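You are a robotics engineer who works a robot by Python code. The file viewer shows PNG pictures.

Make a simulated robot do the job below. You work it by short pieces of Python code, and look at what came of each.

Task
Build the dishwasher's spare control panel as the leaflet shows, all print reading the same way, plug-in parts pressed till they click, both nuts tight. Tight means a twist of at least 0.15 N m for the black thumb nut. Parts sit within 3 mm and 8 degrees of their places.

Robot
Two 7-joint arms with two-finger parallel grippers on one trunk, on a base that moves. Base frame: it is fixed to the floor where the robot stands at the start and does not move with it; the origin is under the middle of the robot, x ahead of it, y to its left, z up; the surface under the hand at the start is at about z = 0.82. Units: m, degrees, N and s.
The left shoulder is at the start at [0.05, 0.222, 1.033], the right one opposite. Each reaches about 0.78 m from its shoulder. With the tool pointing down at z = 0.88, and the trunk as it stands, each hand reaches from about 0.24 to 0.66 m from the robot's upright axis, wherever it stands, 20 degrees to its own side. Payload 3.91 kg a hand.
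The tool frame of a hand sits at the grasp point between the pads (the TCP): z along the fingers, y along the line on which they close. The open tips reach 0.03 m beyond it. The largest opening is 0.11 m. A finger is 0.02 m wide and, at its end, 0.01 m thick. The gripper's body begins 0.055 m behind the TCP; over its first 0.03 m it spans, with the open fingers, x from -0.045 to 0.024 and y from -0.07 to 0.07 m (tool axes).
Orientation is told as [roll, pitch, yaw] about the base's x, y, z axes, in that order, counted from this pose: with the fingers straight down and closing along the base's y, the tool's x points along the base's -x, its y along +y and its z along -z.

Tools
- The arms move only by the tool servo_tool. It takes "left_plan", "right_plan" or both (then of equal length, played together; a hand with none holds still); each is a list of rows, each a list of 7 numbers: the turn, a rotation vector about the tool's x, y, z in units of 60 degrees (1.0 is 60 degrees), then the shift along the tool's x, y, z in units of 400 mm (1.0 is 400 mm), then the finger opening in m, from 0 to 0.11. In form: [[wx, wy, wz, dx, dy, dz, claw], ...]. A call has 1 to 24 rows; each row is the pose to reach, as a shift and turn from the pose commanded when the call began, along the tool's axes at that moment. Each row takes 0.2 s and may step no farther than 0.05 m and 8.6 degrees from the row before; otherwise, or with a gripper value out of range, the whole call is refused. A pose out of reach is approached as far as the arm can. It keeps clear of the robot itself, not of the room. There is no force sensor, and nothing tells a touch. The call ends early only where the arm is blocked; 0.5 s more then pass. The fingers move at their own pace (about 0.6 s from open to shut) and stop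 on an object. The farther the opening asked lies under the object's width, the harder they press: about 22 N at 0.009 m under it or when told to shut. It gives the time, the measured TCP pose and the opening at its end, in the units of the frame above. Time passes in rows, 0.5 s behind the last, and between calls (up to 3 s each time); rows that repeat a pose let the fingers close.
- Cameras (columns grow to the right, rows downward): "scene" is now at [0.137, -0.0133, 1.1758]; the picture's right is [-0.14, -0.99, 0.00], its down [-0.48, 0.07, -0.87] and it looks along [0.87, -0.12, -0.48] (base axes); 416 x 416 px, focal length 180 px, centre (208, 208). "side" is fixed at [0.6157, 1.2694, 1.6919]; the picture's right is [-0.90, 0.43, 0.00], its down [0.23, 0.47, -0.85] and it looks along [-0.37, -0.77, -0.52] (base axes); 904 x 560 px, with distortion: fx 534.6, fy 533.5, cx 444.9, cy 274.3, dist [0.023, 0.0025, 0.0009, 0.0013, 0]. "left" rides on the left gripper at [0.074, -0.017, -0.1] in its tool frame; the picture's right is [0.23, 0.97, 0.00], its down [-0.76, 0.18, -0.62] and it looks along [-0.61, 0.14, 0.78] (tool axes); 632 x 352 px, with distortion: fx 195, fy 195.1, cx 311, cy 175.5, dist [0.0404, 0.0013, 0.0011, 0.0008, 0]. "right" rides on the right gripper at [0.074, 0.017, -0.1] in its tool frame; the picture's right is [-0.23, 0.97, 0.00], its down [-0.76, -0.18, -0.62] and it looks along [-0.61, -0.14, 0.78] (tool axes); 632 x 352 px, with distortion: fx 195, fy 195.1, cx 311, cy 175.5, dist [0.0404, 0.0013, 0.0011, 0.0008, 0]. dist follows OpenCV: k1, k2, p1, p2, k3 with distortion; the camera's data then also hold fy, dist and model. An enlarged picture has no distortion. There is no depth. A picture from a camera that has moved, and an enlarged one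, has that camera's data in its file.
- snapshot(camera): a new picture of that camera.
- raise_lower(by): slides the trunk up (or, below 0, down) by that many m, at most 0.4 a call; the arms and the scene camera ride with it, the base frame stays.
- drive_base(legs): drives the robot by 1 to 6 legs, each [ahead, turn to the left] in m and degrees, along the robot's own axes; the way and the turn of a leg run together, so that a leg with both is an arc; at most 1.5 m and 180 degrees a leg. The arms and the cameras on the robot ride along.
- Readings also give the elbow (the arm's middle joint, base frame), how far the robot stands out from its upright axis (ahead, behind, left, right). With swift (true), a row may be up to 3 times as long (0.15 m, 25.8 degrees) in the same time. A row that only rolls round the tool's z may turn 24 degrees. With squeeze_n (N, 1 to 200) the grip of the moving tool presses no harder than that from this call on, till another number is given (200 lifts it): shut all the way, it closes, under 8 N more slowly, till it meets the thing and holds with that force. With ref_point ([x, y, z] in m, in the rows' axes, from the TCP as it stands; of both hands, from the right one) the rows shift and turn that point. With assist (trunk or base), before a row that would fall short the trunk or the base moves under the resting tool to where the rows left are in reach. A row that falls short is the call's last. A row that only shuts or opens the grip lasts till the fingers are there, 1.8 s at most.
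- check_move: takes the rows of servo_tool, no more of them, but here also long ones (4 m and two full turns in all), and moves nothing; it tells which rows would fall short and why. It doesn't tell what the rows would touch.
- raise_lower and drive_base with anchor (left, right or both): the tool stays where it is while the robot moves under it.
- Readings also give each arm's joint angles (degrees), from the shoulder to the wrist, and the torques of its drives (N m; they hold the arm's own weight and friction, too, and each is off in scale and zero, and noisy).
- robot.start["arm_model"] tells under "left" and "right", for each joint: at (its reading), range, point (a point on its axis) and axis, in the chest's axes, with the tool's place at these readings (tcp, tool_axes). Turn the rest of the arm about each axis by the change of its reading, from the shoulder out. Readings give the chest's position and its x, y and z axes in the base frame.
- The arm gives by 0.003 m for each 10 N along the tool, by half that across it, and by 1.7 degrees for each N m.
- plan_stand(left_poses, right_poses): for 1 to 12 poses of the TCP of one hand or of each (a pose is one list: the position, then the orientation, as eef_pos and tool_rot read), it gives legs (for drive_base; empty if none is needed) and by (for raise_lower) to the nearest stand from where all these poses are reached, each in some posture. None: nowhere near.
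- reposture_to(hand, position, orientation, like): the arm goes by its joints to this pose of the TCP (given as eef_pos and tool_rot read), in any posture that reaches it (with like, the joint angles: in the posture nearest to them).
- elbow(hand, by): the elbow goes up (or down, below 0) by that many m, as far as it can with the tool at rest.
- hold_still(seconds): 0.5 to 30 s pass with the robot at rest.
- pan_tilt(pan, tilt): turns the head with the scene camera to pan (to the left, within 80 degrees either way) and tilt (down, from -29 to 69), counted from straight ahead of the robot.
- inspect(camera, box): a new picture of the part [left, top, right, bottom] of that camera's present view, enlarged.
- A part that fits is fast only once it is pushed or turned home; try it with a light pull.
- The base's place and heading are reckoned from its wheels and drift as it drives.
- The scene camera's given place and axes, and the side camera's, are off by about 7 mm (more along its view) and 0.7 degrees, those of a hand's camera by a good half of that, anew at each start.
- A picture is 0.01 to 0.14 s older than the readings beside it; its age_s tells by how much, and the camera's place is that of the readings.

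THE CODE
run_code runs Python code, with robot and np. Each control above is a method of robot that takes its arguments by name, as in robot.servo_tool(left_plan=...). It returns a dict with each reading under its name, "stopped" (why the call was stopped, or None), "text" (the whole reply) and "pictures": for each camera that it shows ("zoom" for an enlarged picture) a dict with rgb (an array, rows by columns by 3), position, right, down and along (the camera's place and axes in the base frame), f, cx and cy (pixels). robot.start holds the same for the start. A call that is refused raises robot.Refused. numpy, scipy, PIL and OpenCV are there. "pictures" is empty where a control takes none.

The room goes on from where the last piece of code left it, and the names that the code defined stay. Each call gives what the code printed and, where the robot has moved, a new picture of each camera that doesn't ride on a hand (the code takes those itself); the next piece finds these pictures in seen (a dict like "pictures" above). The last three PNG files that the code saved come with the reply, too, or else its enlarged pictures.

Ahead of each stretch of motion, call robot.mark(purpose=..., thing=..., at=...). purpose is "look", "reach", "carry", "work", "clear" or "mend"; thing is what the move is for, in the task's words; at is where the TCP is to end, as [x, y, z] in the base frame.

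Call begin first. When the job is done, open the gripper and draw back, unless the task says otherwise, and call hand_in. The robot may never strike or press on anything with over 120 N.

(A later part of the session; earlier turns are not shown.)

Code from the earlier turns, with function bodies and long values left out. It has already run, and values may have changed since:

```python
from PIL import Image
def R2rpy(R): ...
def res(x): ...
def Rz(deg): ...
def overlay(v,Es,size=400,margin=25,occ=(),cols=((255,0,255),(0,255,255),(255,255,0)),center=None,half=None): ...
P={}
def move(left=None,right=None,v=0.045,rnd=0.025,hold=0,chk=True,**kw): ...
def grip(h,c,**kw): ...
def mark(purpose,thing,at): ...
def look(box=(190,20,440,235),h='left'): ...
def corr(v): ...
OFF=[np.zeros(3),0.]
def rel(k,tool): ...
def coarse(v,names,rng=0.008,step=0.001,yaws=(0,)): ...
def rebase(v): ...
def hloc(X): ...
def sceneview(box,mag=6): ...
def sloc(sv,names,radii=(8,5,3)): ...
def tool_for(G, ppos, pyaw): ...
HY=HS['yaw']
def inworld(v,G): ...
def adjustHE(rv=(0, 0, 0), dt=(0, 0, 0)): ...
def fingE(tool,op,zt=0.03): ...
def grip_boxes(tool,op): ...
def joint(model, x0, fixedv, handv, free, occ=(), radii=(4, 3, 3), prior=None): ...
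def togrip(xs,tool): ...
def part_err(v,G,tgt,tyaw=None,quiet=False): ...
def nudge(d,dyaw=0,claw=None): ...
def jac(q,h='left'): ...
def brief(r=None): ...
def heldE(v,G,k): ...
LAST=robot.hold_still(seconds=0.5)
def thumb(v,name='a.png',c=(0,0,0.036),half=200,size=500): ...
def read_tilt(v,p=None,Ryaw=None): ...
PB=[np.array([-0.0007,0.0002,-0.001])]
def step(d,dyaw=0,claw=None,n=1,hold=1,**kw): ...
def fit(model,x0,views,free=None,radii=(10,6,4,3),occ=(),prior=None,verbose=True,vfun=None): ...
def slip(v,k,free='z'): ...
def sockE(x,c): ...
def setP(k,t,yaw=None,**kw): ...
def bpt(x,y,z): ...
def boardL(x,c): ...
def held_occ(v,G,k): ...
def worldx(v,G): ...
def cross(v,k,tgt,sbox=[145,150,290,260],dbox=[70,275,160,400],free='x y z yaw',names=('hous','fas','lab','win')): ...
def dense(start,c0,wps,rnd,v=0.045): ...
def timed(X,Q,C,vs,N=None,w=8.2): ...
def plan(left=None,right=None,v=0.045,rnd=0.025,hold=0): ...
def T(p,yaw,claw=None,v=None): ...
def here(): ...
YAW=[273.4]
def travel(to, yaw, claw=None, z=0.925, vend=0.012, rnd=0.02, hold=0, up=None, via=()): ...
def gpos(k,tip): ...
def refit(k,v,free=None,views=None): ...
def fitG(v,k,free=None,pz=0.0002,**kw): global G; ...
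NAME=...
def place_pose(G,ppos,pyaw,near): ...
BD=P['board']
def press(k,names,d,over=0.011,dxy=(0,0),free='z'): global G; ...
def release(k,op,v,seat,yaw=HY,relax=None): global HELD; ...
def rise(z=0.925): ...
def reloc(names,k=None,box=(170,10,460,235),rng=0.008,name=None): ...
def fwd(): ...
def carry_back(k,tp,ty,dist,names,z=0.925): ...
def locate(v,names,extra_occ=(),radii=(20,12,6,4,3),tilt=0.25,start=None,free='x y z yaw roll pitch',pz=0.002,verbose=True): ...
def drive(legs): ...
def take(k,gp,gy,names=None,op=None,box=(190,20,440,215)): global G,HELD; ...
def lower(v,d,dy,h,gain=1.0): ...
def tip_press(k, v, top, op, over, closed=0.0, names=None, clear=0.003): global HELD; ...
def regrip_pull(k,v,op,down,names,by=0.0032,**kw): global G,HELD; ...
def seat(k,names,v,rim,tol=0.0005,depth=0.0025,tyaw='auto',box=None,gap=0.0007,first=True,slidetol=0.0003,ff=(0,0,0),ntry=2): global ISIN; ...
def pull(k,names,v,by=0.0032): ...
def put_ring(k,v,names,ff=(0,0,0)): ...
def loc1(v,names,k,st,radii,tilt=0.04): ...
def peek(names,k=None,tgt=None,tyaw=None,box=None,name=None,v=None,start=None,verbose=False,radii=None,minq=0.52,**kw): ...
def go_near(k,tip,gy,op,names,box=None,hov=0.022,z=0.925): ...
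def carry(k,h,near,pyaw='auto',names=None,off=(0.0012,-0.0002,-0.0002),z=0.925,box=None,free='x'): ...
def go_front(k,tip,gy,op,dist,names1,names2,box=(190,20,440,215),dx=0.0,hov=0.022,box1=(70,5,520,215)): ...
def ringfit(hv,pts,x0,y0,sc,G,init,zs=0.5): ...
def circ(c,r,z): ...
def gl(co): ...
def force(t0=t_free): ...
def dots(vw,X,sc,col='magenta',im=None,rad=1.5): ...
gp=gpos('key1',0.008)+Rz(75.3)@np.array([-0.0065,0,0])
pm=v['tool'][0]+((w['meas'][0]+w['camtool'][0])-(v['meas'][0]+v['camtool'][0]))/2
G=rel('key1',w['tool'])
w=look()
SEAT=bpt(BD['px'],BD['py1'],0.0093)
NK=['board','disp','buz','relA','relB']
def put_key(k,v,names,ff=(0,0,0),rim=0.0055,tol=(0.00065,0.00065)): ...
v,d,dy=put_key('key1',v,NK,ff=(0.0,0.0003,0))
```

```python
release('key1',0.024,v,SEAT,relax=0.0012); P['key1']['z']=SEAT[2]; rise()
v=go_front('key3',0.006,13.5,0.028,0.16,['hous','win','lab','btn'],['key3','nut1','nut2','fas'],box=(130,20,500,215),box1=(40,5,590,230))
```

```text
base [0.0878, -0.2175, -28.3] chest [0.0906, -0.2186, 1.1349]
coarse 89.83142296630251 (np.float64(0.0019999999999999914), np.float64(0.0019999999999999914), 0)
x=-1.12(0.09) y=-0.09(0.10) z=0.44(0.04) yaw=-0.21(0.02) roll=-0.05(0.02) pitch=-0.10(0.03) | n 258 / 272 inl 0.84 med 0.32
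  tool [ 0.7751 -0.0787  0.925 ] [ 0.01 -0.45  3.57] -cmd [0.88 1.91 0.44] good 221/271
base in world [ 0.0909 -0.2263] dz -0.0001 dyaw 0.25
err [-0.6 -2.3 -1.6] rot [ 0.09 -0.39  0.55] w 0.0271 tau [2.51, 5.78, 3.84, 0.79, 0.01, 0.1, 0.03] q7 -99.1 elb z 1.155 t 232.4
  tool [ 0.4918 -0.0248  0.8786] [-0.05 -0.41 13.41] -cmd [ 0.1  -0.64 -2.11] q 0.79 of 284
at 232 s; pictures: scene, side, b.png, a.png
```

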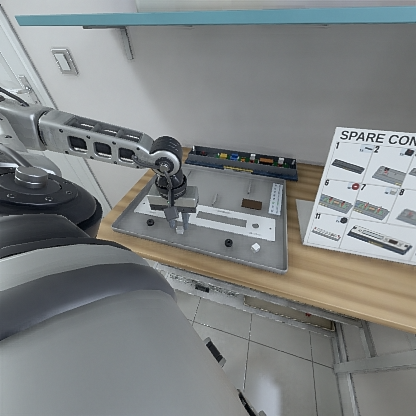

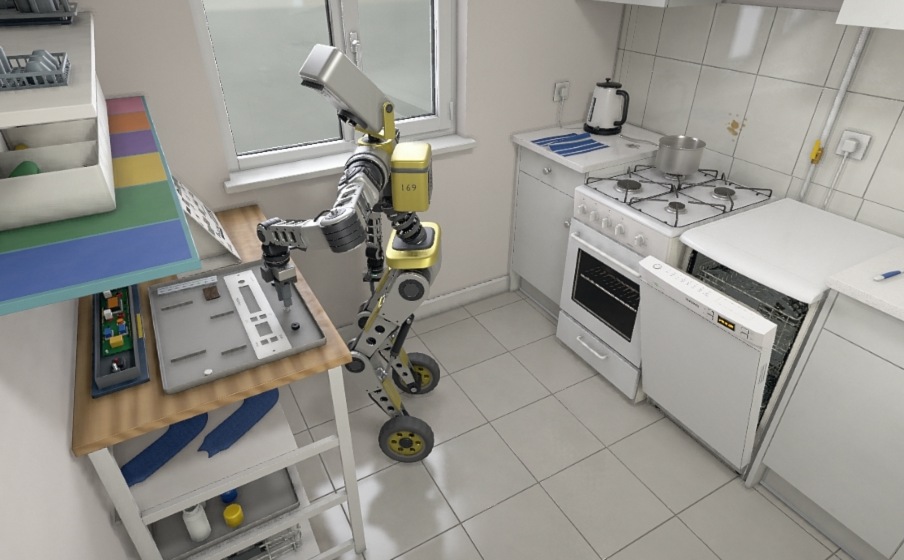

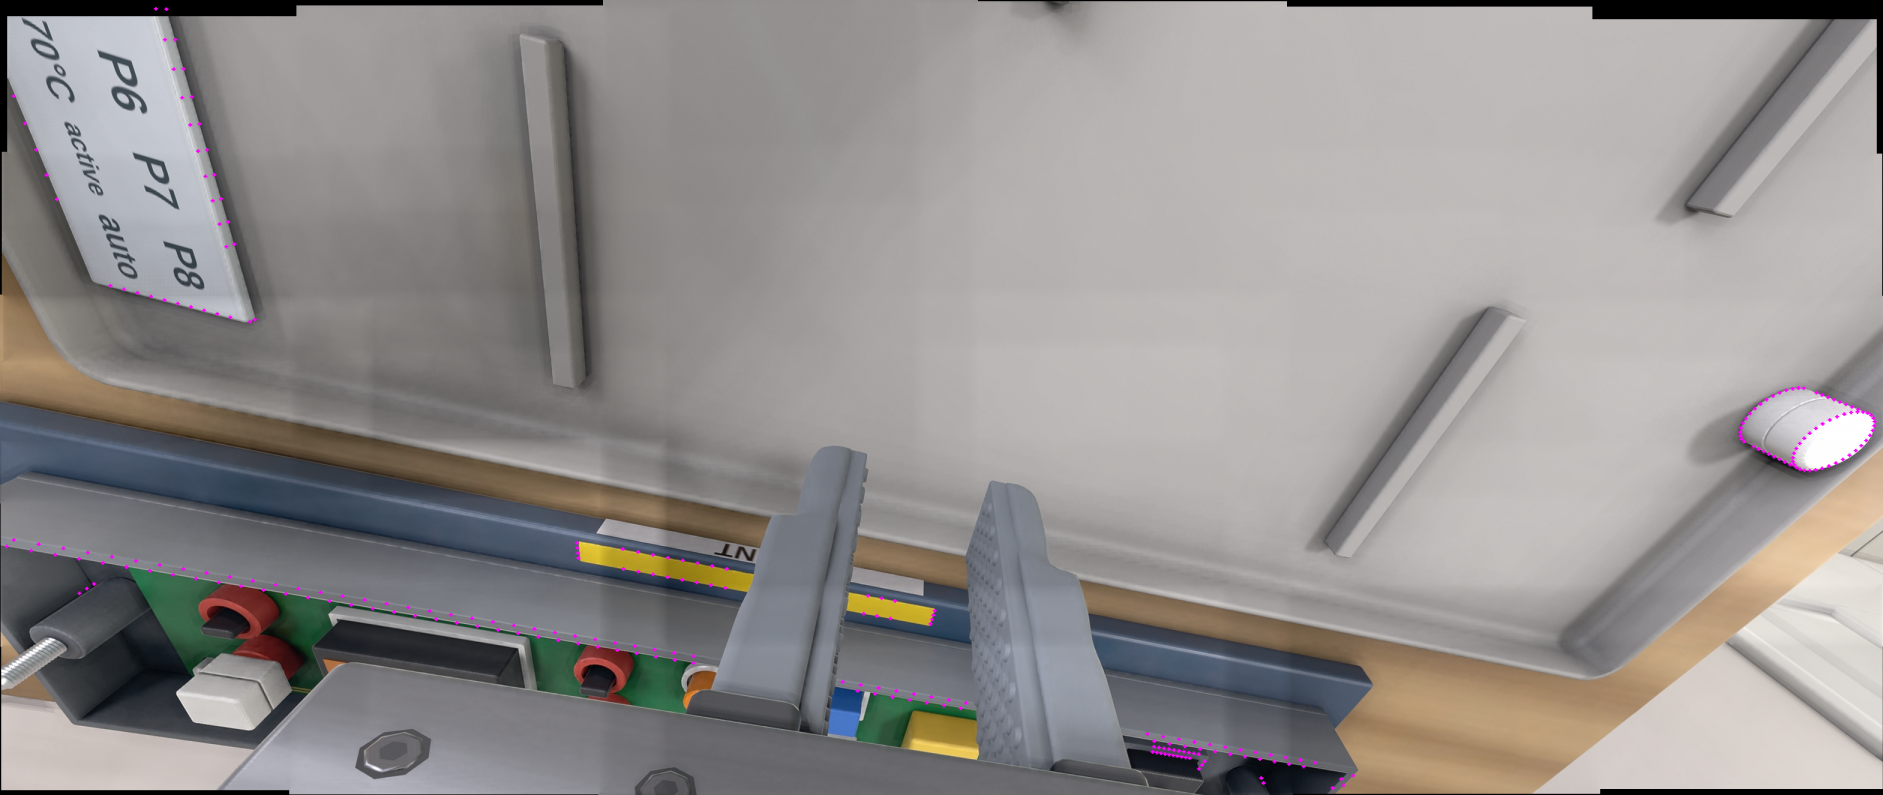

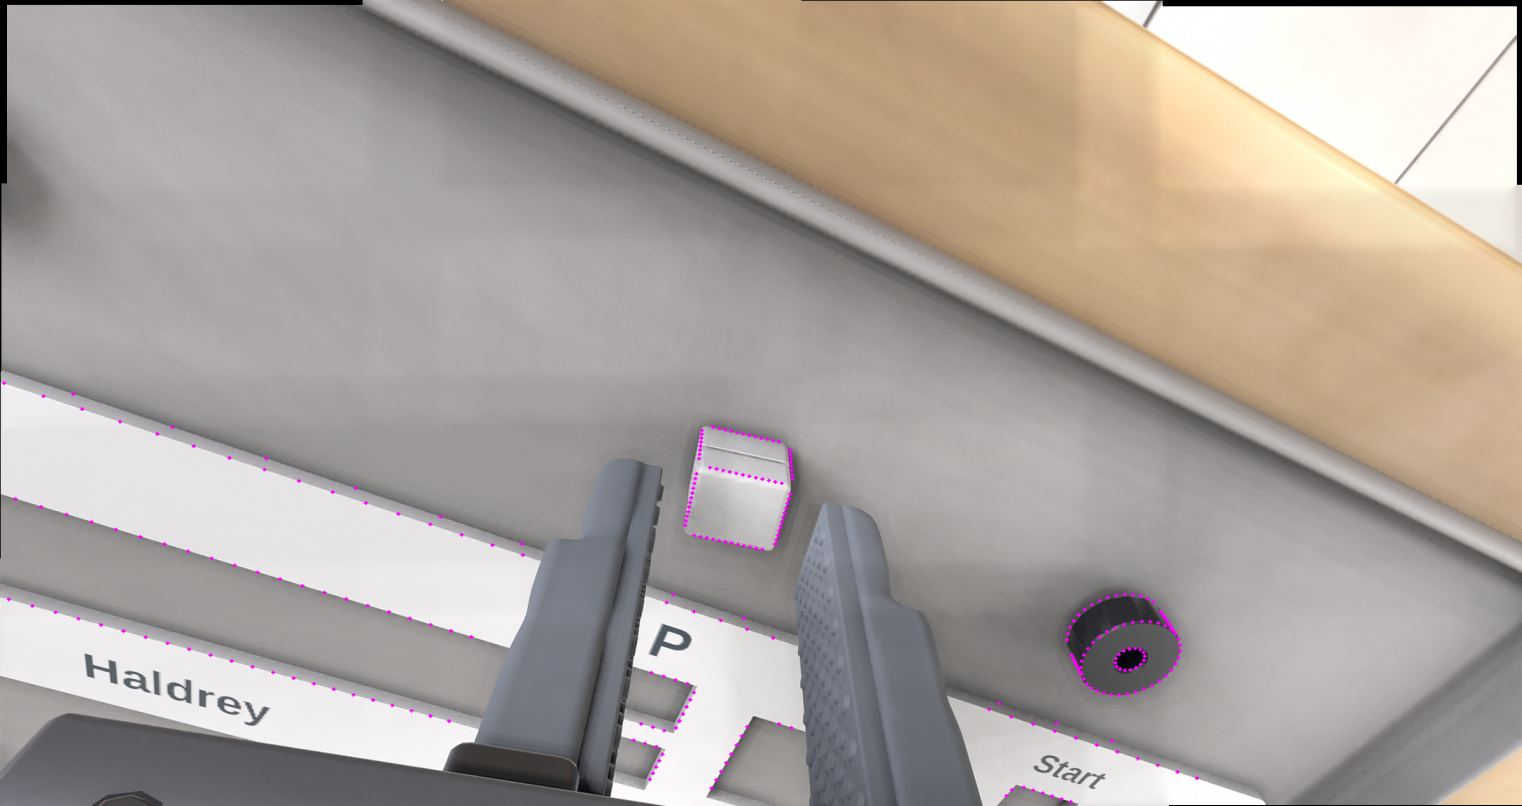

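```python
take('key3', gpos('key3',0.006), 13.5, ['fas','nut1'],box=(130,20,500,215))
print(G, LAST['left_grip_width'])
assert 0.016<LAST['left_grip_width']<0.019
SEAT=bpt(-BD['px'],BD['py1'],0.0093)
tp,ty=place_pose(G,SEAT+[0,0,0.016],HY,3.4)
v=carry_back('key3',tp,ty,0.16,['hous','board','relA','relB','buz','disp'])
fitG(v,'key3','x yaw',radii=(8,5,3))
v,d,dy=peek(NK,'key3',SEAT,HY,v=v)
```

```text
err [ 0.7 -2.4 -1. ] rot [ 0.19 -0.37  0.46] w 0.0172 tau [1.94, 6.05, 3.63, 1.32, -0.03, 0.01, 0.01] q7 -98.4 elb z 1.154 t 233.8
  tool [ 0.4925 -0.0236  0.8583] [ 0.04 -0.42 13.52] -cmd [ 0.93 -0.08 -2.47] q 0.75 of 150
G from the floor {'x': np.float64(-1.2), 'y': np.float64(-0.37), 'z': np.float64(-35.64)}
x=-1.07(0.03) | n 35 / 35 inl 0.97 med 0.54
{'x': np.float64(-0.0010732653800604869), 'y': 0.0, 'z': np.float64(-0.03564087299177893), 'yaw': 0.1, 'L': 0.0179, 'W': 0.0148, 'H': 0.0177} 0.0172
base [0.2326, -0.293, -28.8] chest [0.231, -0.2958, 1.1348]
err [0.  0.  0.5] rot [ 0.03 -0.5   0.55] w 0.0172 tau [9.11, 2.41, 4.28, 1.17, -0.08, 0.08, -0.03] q7 -141.4 elb z 1.0953 t 237.7
coarse 104.07860182143429 (np.float64(0.0010000000000000009), np.float64(-0.003), 0)
x=-0.38(0.04) y=0.48(0.04) z=-1.04(0.04) yaw=-0.20(0.01) roll=0.01(0.02) pitch=-0.05(0.03) | n 945 / 1047 inl 0.73 med 0.68
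  tool [ 0.9026 -0.1585  0.9259] [-0.03 -0.59  3.1 ] -cmd [ 0.62 -2.52 -1.04] good 672/1047
base in world [ 0.2361 -0.3013] dz -0.0012 dyaw 0.04
x=-0.86(0.04) yaw=0.31(0.59) | n 23 / 35 inl 0.48 med 1.68
  tool [ 0.9026 -0.1585  0.9258] [-0.02 -0.59  3.09] -cmd [ 0.02  0.   -0.11] q 0.69 of 824
part minus seat (housing axes, mm) [ 3.46 -1.32 37.79] yaw 0.0
at 238 s; pictures: scene, side, c.png, b.png, a.png
```

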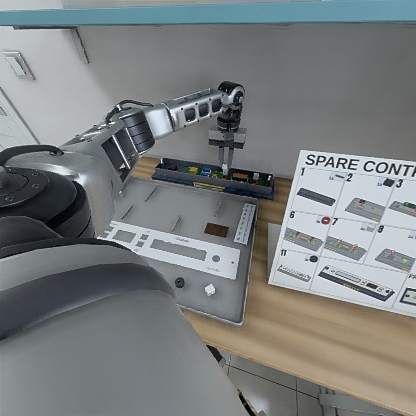

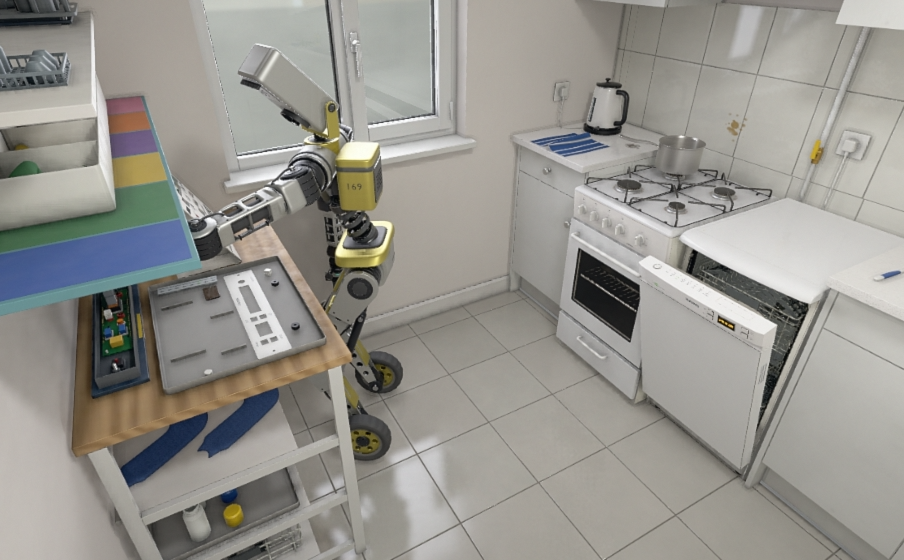

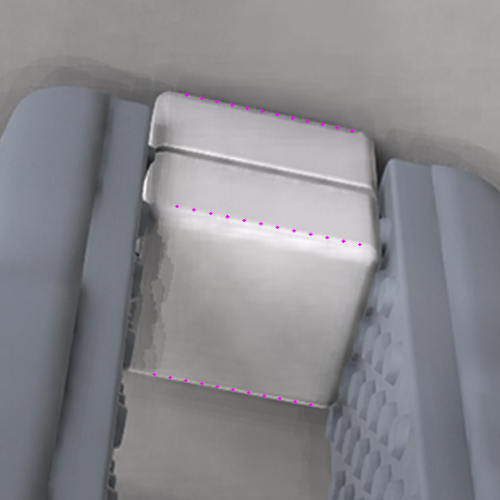

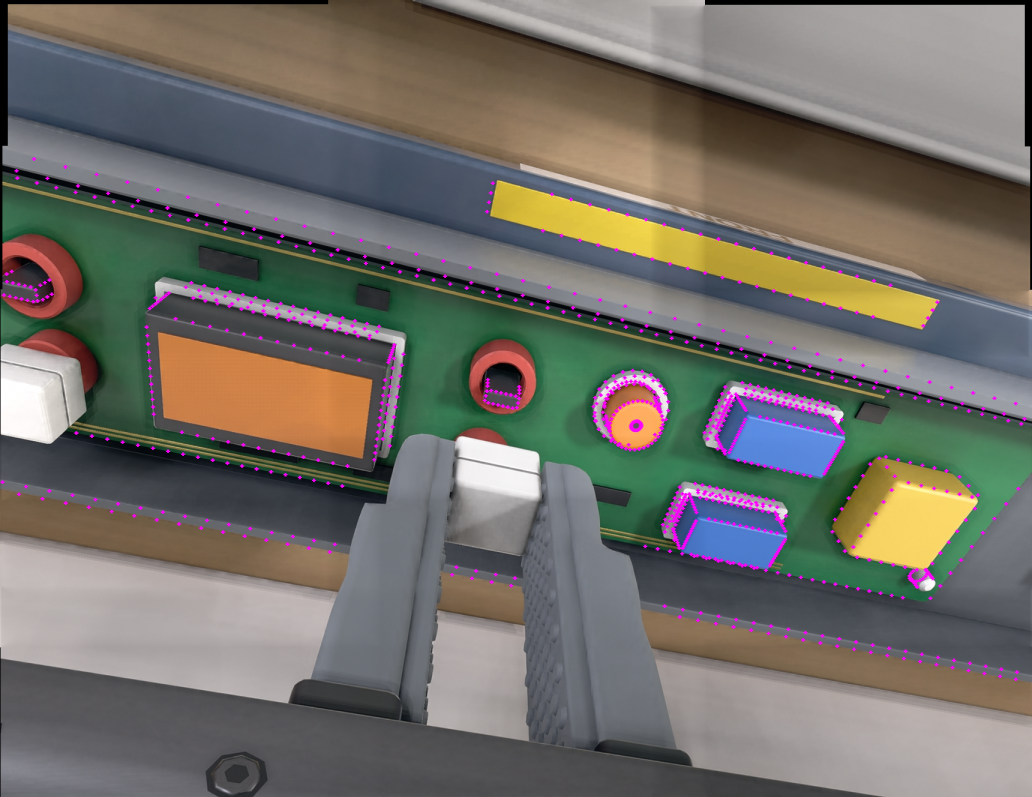

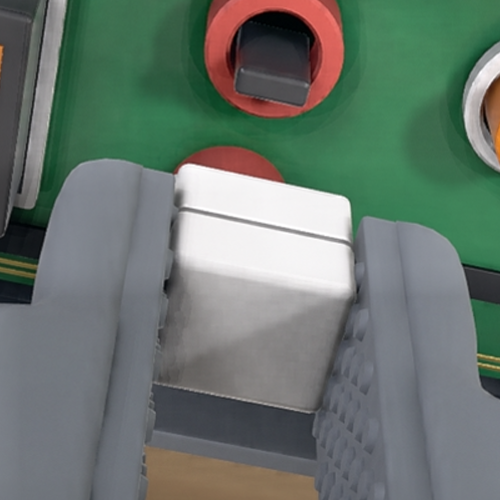

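```python
G['x']=-0.0011; G['yaw']=0.15
v,d,dy=put_key('key3',v,NK,ff=(-0.0003,0.0008,0.0003))
```

```text
err [-0.3 -1.7 -1.4] rot [ 0.14 -0.59  0.39] w 0.0172 tau [8.11, 2.97, 4.28, 1.86, 0.43, -0.24, 0.08] q7 -140.9 elb z 1.0834 t 240.0
  tool [ 0.8994 -0.1583  0.8936] [ 0.09 -0.61  3.09] -cmd [-0.21 -0.15 -0.42] q 0.64 of 606
part minus seat (housing axes, mm) [ 0.03 -0.89  5.59] yaw -0.17
err [-1.1 -1.5 -0.8] rot [ 0.03 -0.5   0.38] w 0.0172 tau [9.01, 3.73, 4.38, 1.59, -0.11, -0.02, 0.11] q7 -141.0 elb z 1.0824 t 240.9
  tool [ 0.8989 -0.1575  0.8937] [-0.04 -0.52  3.1 ] -cmd [-0.67 -0.2  -0.39] q 0.64 of 614
part minus seat (housing axes, mm) [-0.52 -0.19  5.62] yaw -0.16
err [-0.  -1.3 -1.4] rot [ 0.13 -0.49  0.39] w 0.0172 tau [9.17, 2.59, 4.24, 1.5, 0.08, -0.14, 0.02] q7 -141.0 elb z 1.0828 t 241.6
  tool [ 0.8993 -0.1578  0.8906] [ 0.09 -0.53  3.14] -cmd [-0.28 -0.47 -0.31] q 0.63 of 603
part minus seat (housing axes, mm) [-0.14 -0.41  2.58] yaw -0.12
IN
err [ 0.1 -0.7  0.7] rot [ 0.04 -0.6   0.38] w 0.0172 tau [8.28, 2.34, 3.81, 1.17, 0.11, -0.11, 0.02] q7 -141.1 elb z 1.0801 t 242.3
in-hand change mm {'z': np.float64(0.17)}
  tool [ 0.8994 -0.1577  0.8878] [-0.01 -0.58  3.12] -cmd [-0.16 -0.39  1.42] q 0.64 of 628
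part minus seat (housing axes, mm) [ 0.01 -0.39 -0.27] yaw -0.13
at 242 s; pictures: scene, side, a.png
```

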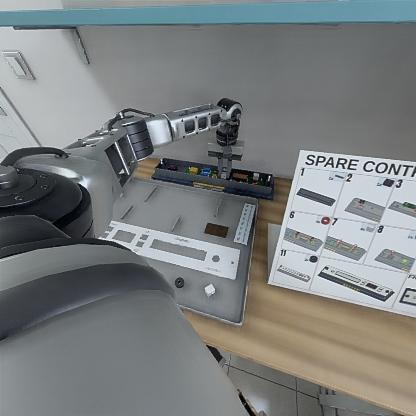

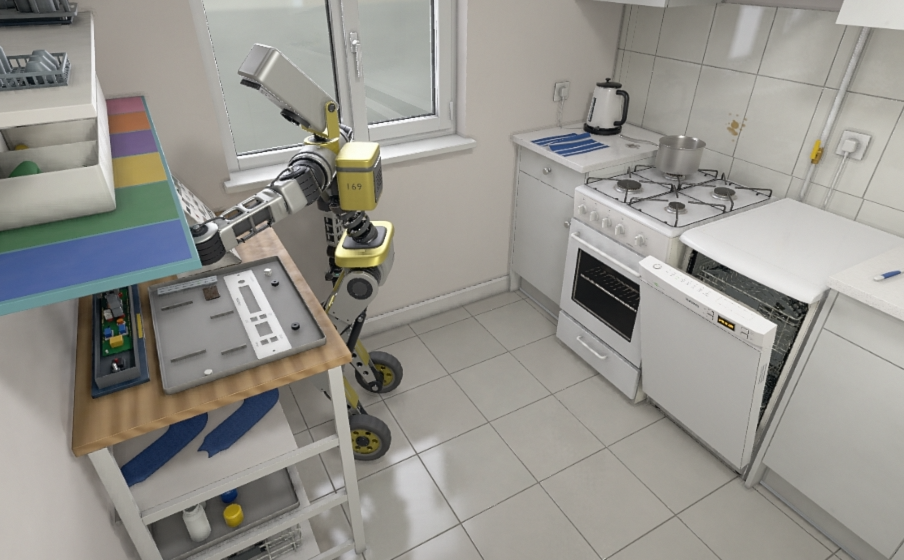

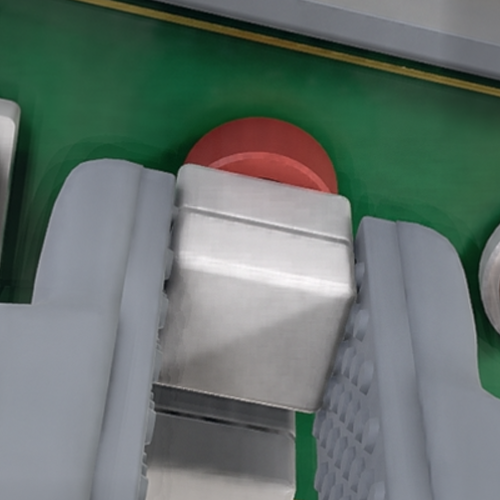

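```python
release('key3',0.024,v,SEAT,relax=0.0012); P['key3']['z']=SEAT[2]; rise()
v=go_front('key4',0.006,50.5,0.028,0.12,['hous','lab','btn','board','key2','key3','disp'],['key4','nut2','fas'],box=(150,20,520,215),box1=(40,5,590,230))
```

```text
base [0.1289, -0.2377, -28.3] chest [0.1249, -0.238, 1.1345]
coarse 92.49003853495992 (np.float64(0.0019999999999999914), np.float64(0.0019999999999999914), -0.7)
x=-0.68(0.05) y=-0.20(0.06) z=0.40(0.03) yaw=0.18(0.01) roll=-0.19(0.01) pitch=0.12(0.02) | n 519 / 549 inl 0.81 med 0.48
  tool [ 0.7912 -0.0964  0.9251] [-0.18 -0.43  3.24] -cmd [1.32 1.8  0.4 ] good 403/548
base in world [ 0.1324 -0.2383] dz -0.0008 dyaw -0.48
err [ 2.2  0.7 -4. ] rot [ 0.06 -0.56  0.02] w 0.028 tau [6.82, 2.16, 3.91, 1.7, -0.15, 0.09, 0.07] q7 -28.6 elb z 1.0395 t 250.1
  tool [ 0.5052 -0.2425  0.8774] [-0.41 -0.43 50.61] -cmd [ 1.73 -2.32 -3.3 ] q 0.74 of 152
at 250 s; pictures: scene, side, b.png, a.png
```

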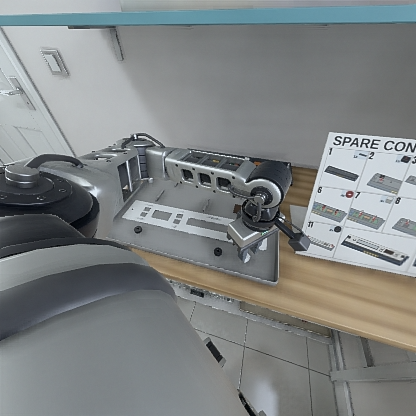

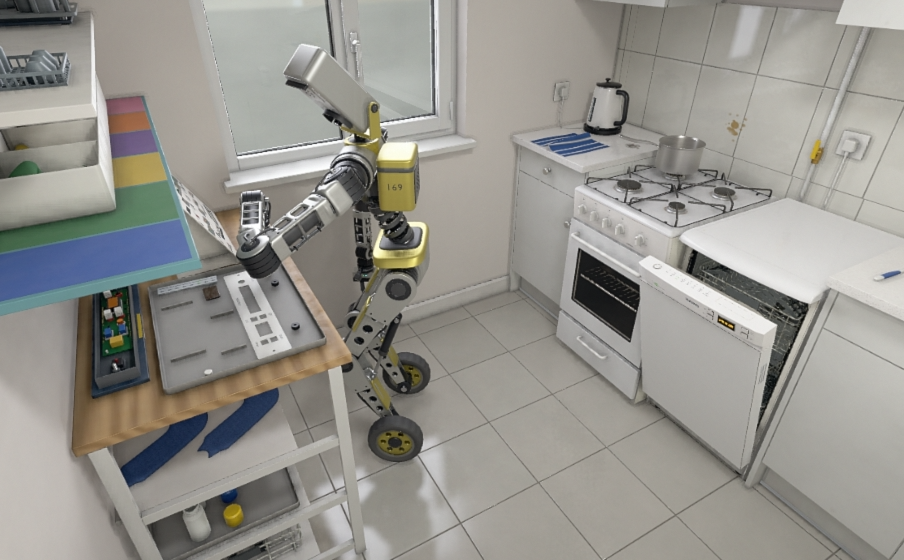

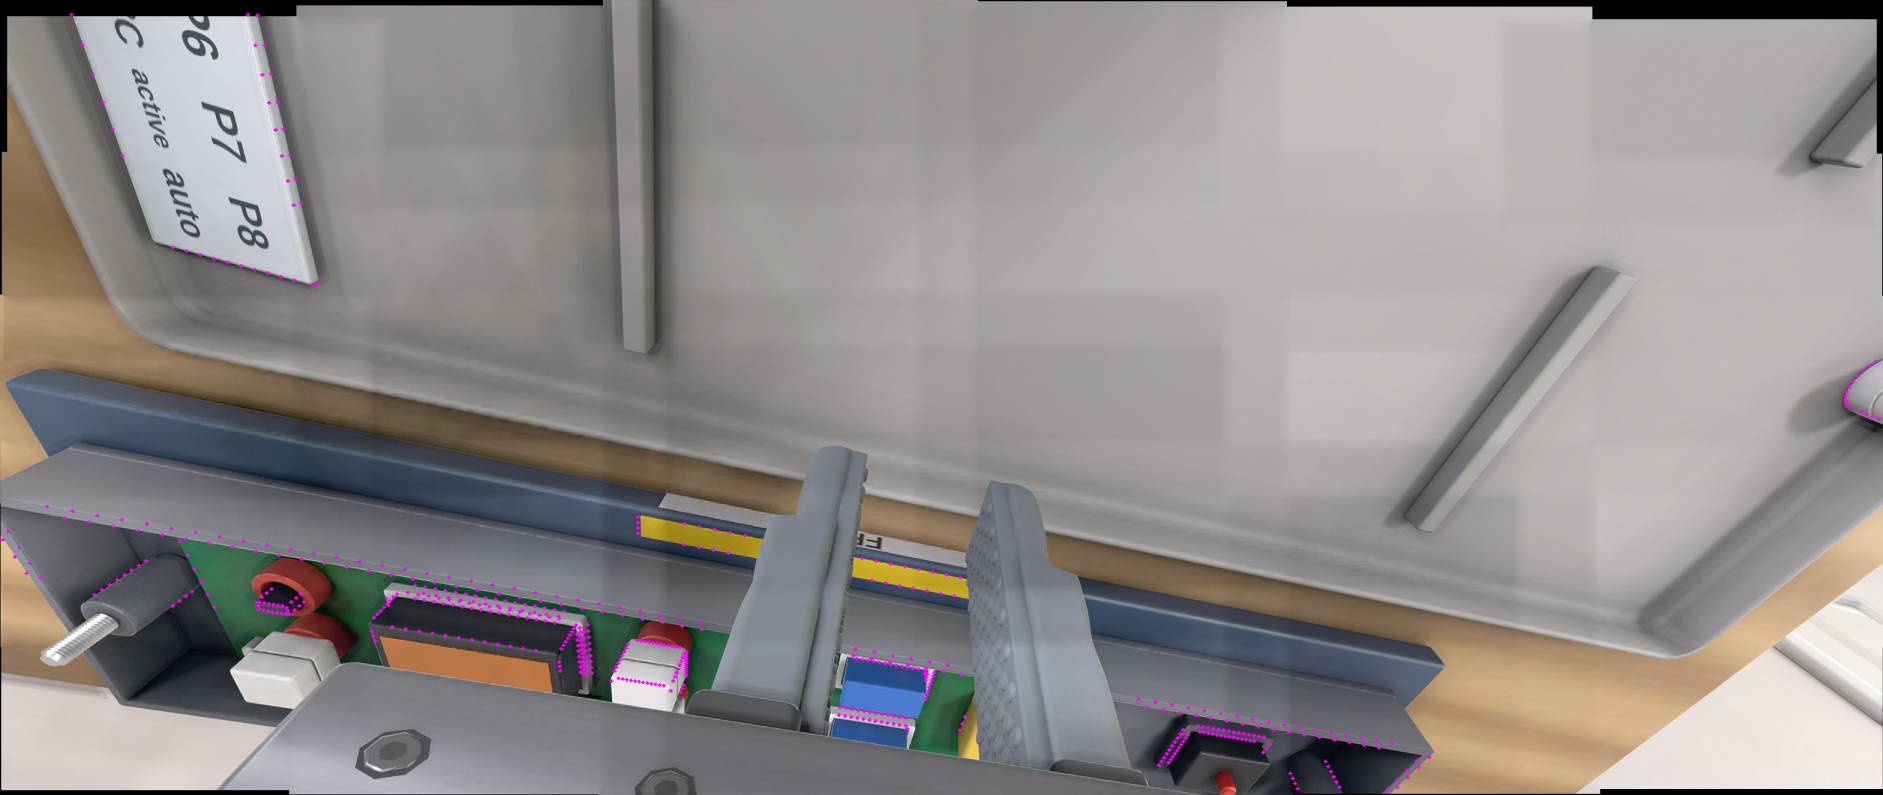

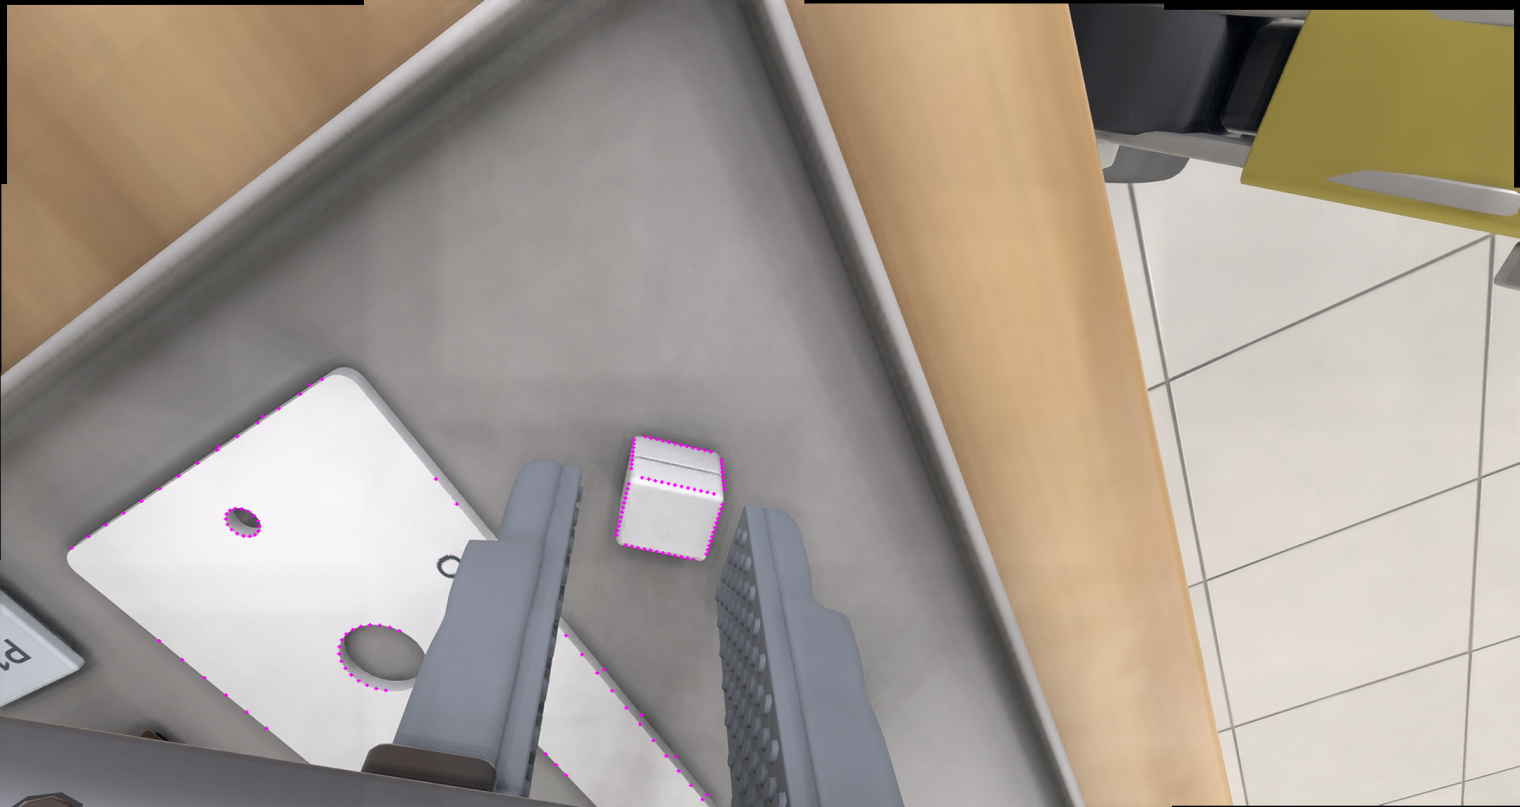

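```python
take('key4', gpos('key4',0.006), 50.5, ['fas'],box=(150,20,450,215))
print(G, LAST['left_grip_width'])
assert 0.016<LAST['left_grip_width']<0.019
SEAT=bpt(-BD['px'],BD['py2'],0.0093)
tp,ty=place_pose(G,SEAT+[0,0,0.016],HY,3.4)
v=carry_back('key4',tp,ty,0.118,['hous','board','relA','relB','buz','disp'])
g=slip(v,'key4','x')
NK=['board','disp','buz']
v,d,dy=peek(NK,'key4',SEAT,HY,v=v)
```

```text
err [ 2.8  0.3 -2.2] rot [ 0.06 -0.56  0.03] w 0.0173 tau [6.11, 3.28, 4.08, 2.44, -0.08, -0.1, 0.02] q7 -29.3 elb z 1.033 t 251.3
  tool [ 0.5048 -0.2392  0.8584] [-0.38 -0.4  50.61] -cmd [ 3.07 -1.4  -3.6 ] q 0.82 of 68
G from the floor {'x': np.float64(-1.82), 'y': np.float64(0.69), 'z': np.float64(-35.68)}
x=-1.62(0.03) | n 33 / 35 inl 1.00 med 0.41
{'x': np.float64(-0.001623629440521176), 'y': 0.0, 'z': np.float64(-0.03568290384534812), 'yaw': 0.1, 'L': 0.0179, 'W': 0.0148, 'H': 0.0177} 0.0173
base [0.2296, -0.2926, -28.3] chest [0.2274, -0.2926, 1.136]
err [0.  0.  0.5] rot [-0.15 -0.71  0.22] w 0.0173 tau [11.11, 0.8, 3.68, 1.34, -0.03, 0.07, -0.02] q7 -135.3 elb z 1.094 t 255.2
coarse 101.50213047415204 (np.float64(0.0), np.float64(-0.002), 0)
x=0.17(0.05) y=0.37(0.04) z=0.37(0.06) yaw=0.18(0.02) roll=-0.05(0.02) pitch=0.05(0.04) | n 586 / 668 inl 0.76 med 0.68
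  tool [ 0.9072 -0.2715  0.9254] [-0.14 -0.57  3.48] -cmd [ 0.17 -1.63  0.37] good 415/668
base in world [ 0.2329 -0.2978] dz -0.0004 dyaw -0.3
in-hand change mm {'x': np.float64(0.05)}
  tool [ 0.9071 -0.271   0.9246] [-0.07 -0.64  3.37] -cmd [-0.14  0.53 -0.83] q 0.71 of 410
part minus seat (housing axes, mm) [ 0.48 -0.3  36.49] yaw 0.07
at 255 s; pictures: scene, side, c.png, b.png, a.png
```

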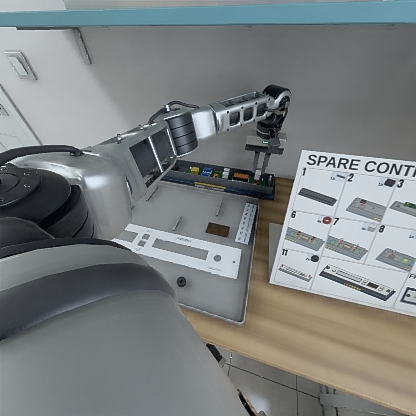

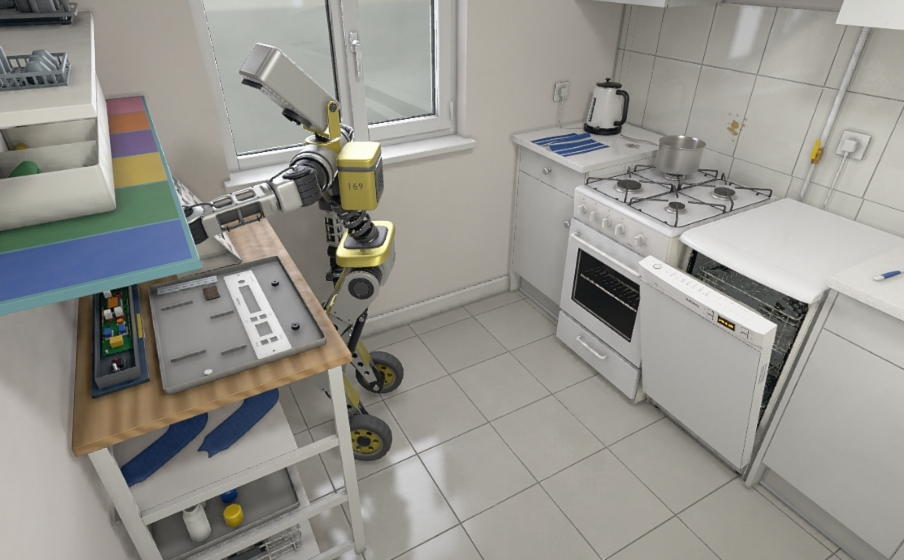

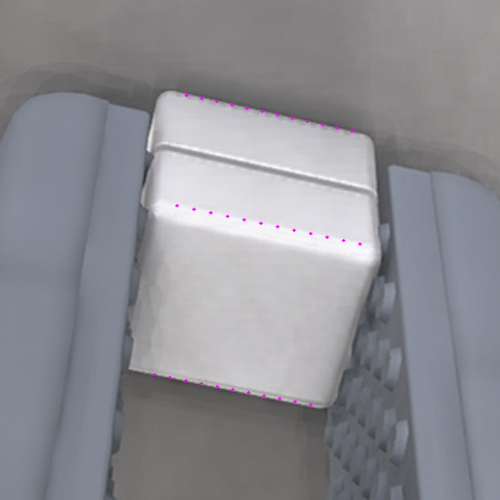

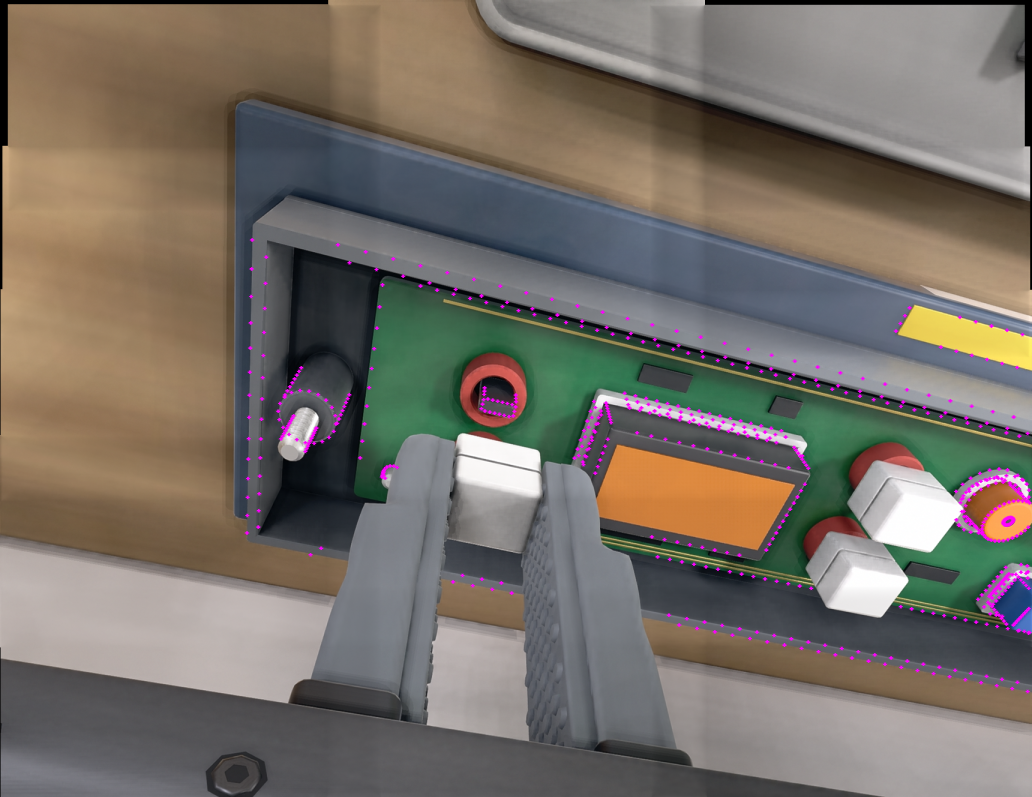

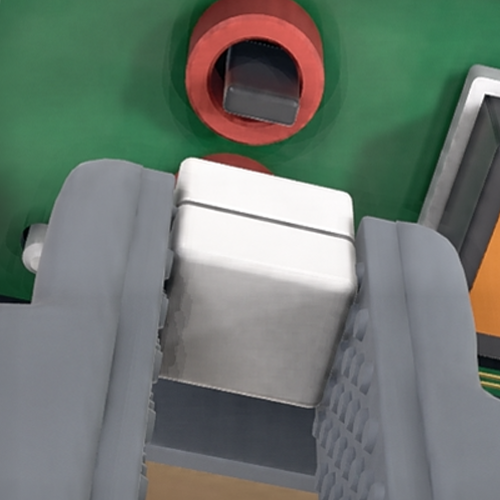

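```python
NK=['board','disp']
v,d,dy=put_key('key4',v,NK,ff=(0.0,0.0004,0.0002),tol=(0.0007,0.0007))
```

```text
err [0.8 2.9 2.1] rot [-0.15 -0.71  0.29] w 0.0173 tau [10.76, 2.01, 3.84, 1.49, 0.02, 0.0, 0.01] q7 -135.5 elb z 1.0854 t 257.6
  tool [ 0.9063 -0.2705  0.8948] [-0.08 -0.7   3.22] -cmd [-0.45  1.18 -0.1 ] q 0.72 of 150
part minus seat (housing axes, mm) [-0.25  0.26  6.73] yaw -0.08
err [0.7 1.1 0.2] rot [-0.15 -0.71  0.29] w 0.0173 tau [10.81, 2.16, 3.58, 1.91, -0.11, -0.08, 0.06] q7 -135.5 elb z 1.0812 t 258.4
  tool [ 0.9064 -0.2707  0.8895] [-0.13 -0.65  3.27] -cmd [-0.36  0.96 -1.23] q 0.76 of 149
part minus seat (housing axes, mm) [-0.21  0.01  1.37] yaw -0.04
IN
err [-0.4  0.   1.9] rot [-0.16 -0.61  0.29] w 0.0173 tau [9.9, 2.04, 3.28, 1.71, -0.05, -0.14, 0.1] q7 -135.8 elb z 1.0806 t 259.2
in-hand change mm {'z': np.float64(-0.01)}
  tool [ 0.9066 -0.2706  0.8879] [-0.17 -0.59  3.2 ] -cmd [-0.13  1.12  0.55] q 0.77 of 148
part minus seat (housing axes, mm) [-0.01  0.13 -0.22] yaw -0.1
at 259 s; pictures: scene, side, a.png
```

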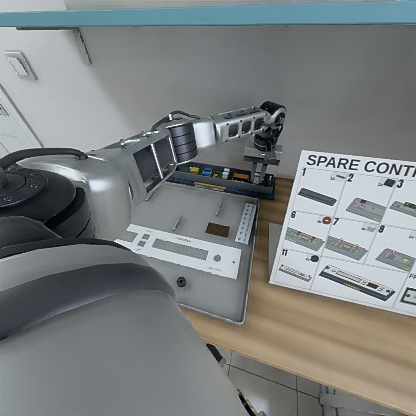

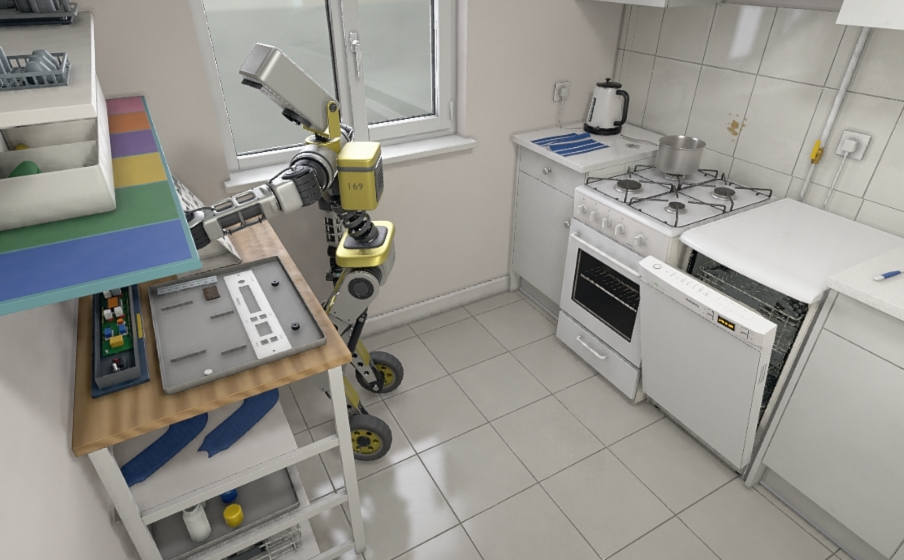

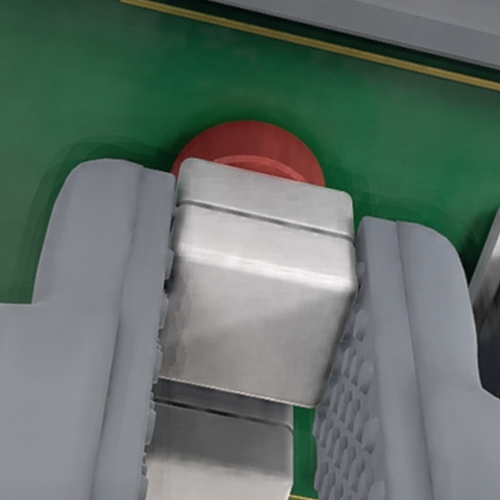

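```python
release('key4',0.024,v,SEAT,relax=0.0012); P['key4']['z']=SEAT[2]
gp=gpos('btn',0.006)+Rz(93.8)@np.array([-0.0015,0,0]); mark('reach',NAME['btn'],gp+[0,0,0.02]); OFF[:]=[np.array([0.002,0.0005,0.002]),0.]
travel(gp+[0,0,0.02],93.8,0.028); brief()
w=look((170,0,460,215)); print(w['meas'][0],w['camtool'][0],w['cmd'][0],PB)
try: v=peek(['btn','fas'],v=w,name='a.png')
except RuntimeError as e: print(e)
```

```text
err [-2.3  0.  -0.8] rot [-0.14 -0.81  0.31] w 0.0274 tau [0.06, 8.18, 4.26, -1.09, -0.1, -0.15, 0.01] q7 -83.8 elb z 1.1892 t 264.1
[0.7102 0.1701 0.8799] [0.7116 0.1697 0.8809] [0.7125 0.17   0.8807] [array([-0.0006,  0.0006, -0.0012])]
  tool [0.7116 0.1682 0.8794] [-0.86  0.26 90.22] -cmd [-0.93 -1.87 -1.34] q 0.79 of 73
at 264 s; pictures: scene, side, a.png
```

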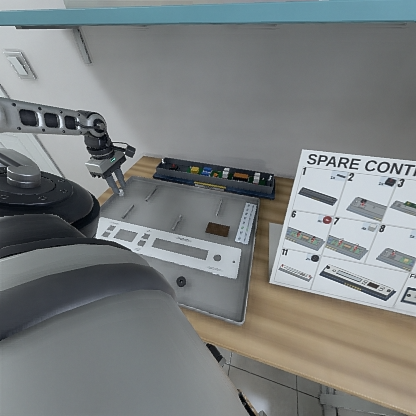

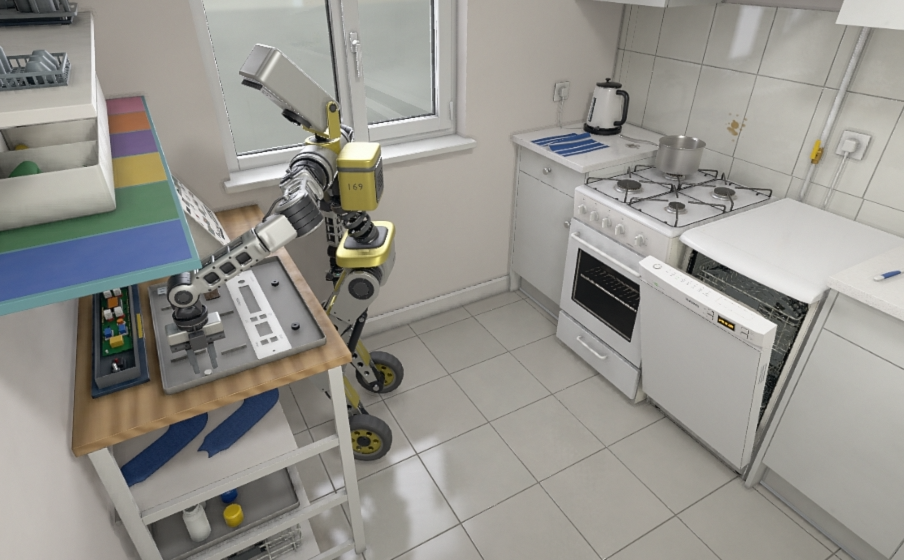

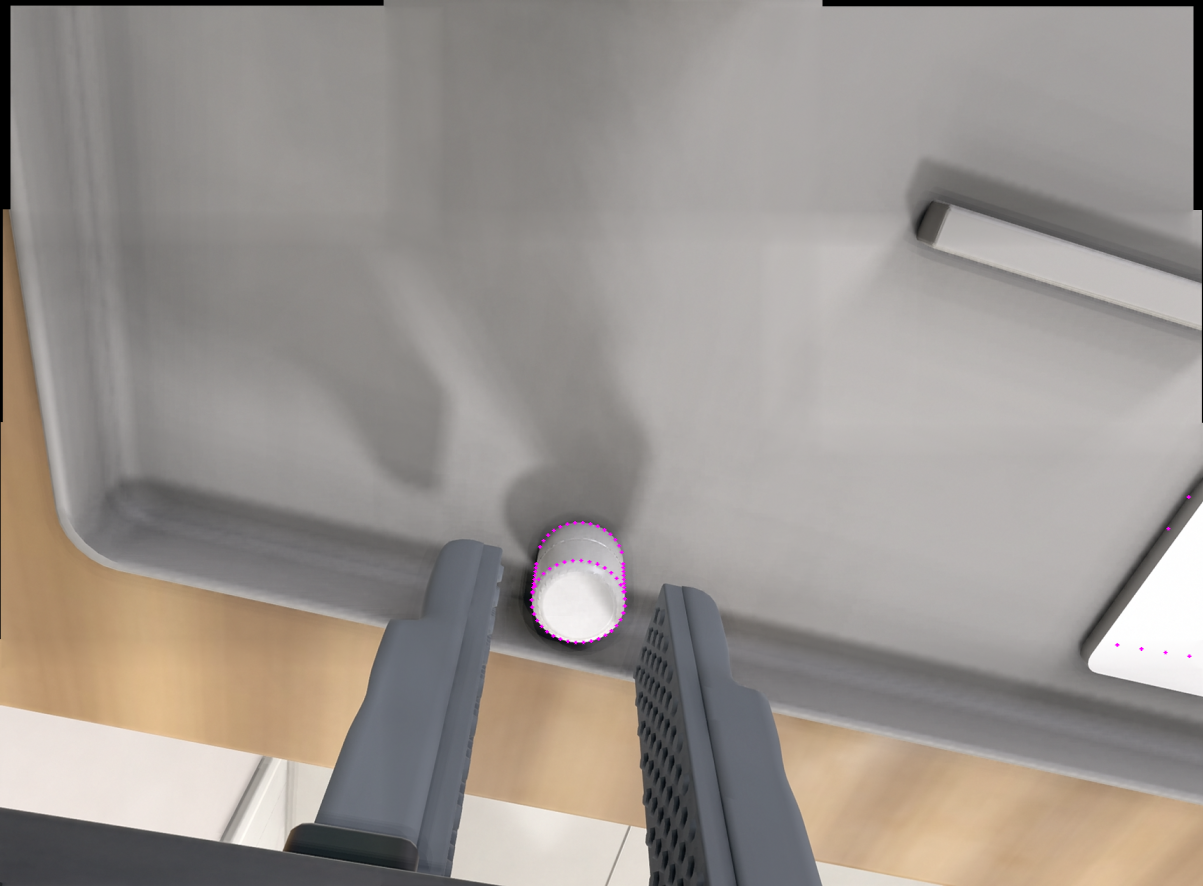

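```python
v=peek(['btn','fas'],v=v,start=(np.array([0.7117,0.1682,0.8794]),Rz(3.7)@v['tool'][1]),radii=(8,5,3),name='b.png')
assert abs(R2rpy(v['tool'][1])[2]-93.8)<1
OFF[:]=corr(v); mark('reach',NAME['btn'],gp)
move(left=[T(gp,93.8,0.026)],v=0.012); YAW[0]=93.8; brief()
w=look((170,0,460,215)); pm=v['tool'][0]+((w['meas'][0]+w['camtool'][0])-(v['meas'][0]+v['camtool'][0]))/2
w=peek(['btn','fas'],v=w,start=(pm,v['tool'][1]),radii=(10,6,4,3),name='a.png'); print(gp,pm)
```

```text
tool [0.7117 0.1683 0.8792] [-0.87  0.26 93.94] -cmd [-0.78 -1.7  -1.53] q 0.82 of 74
err [-1.5 -0.9 -3.1] rot [-0.25 -0.72  0.44] w 0.0265 tau [0.12, 8.79, 4.33, -0.75, -0.1, -0.12, 0.08] q7 -84.5 elb z 1.1819 t 265.3
  tool [0.7102 0.1701 0.8578] [-0.87  0.26 93.87] -cmd [-1.07 -1.11 -2.44] q 0.90 of 69
[0.7105 0.1695 0.8587] [0.7108 0.1702 0.857 ]
at 265 s; pictures: scene, side, b.png, a.png
```

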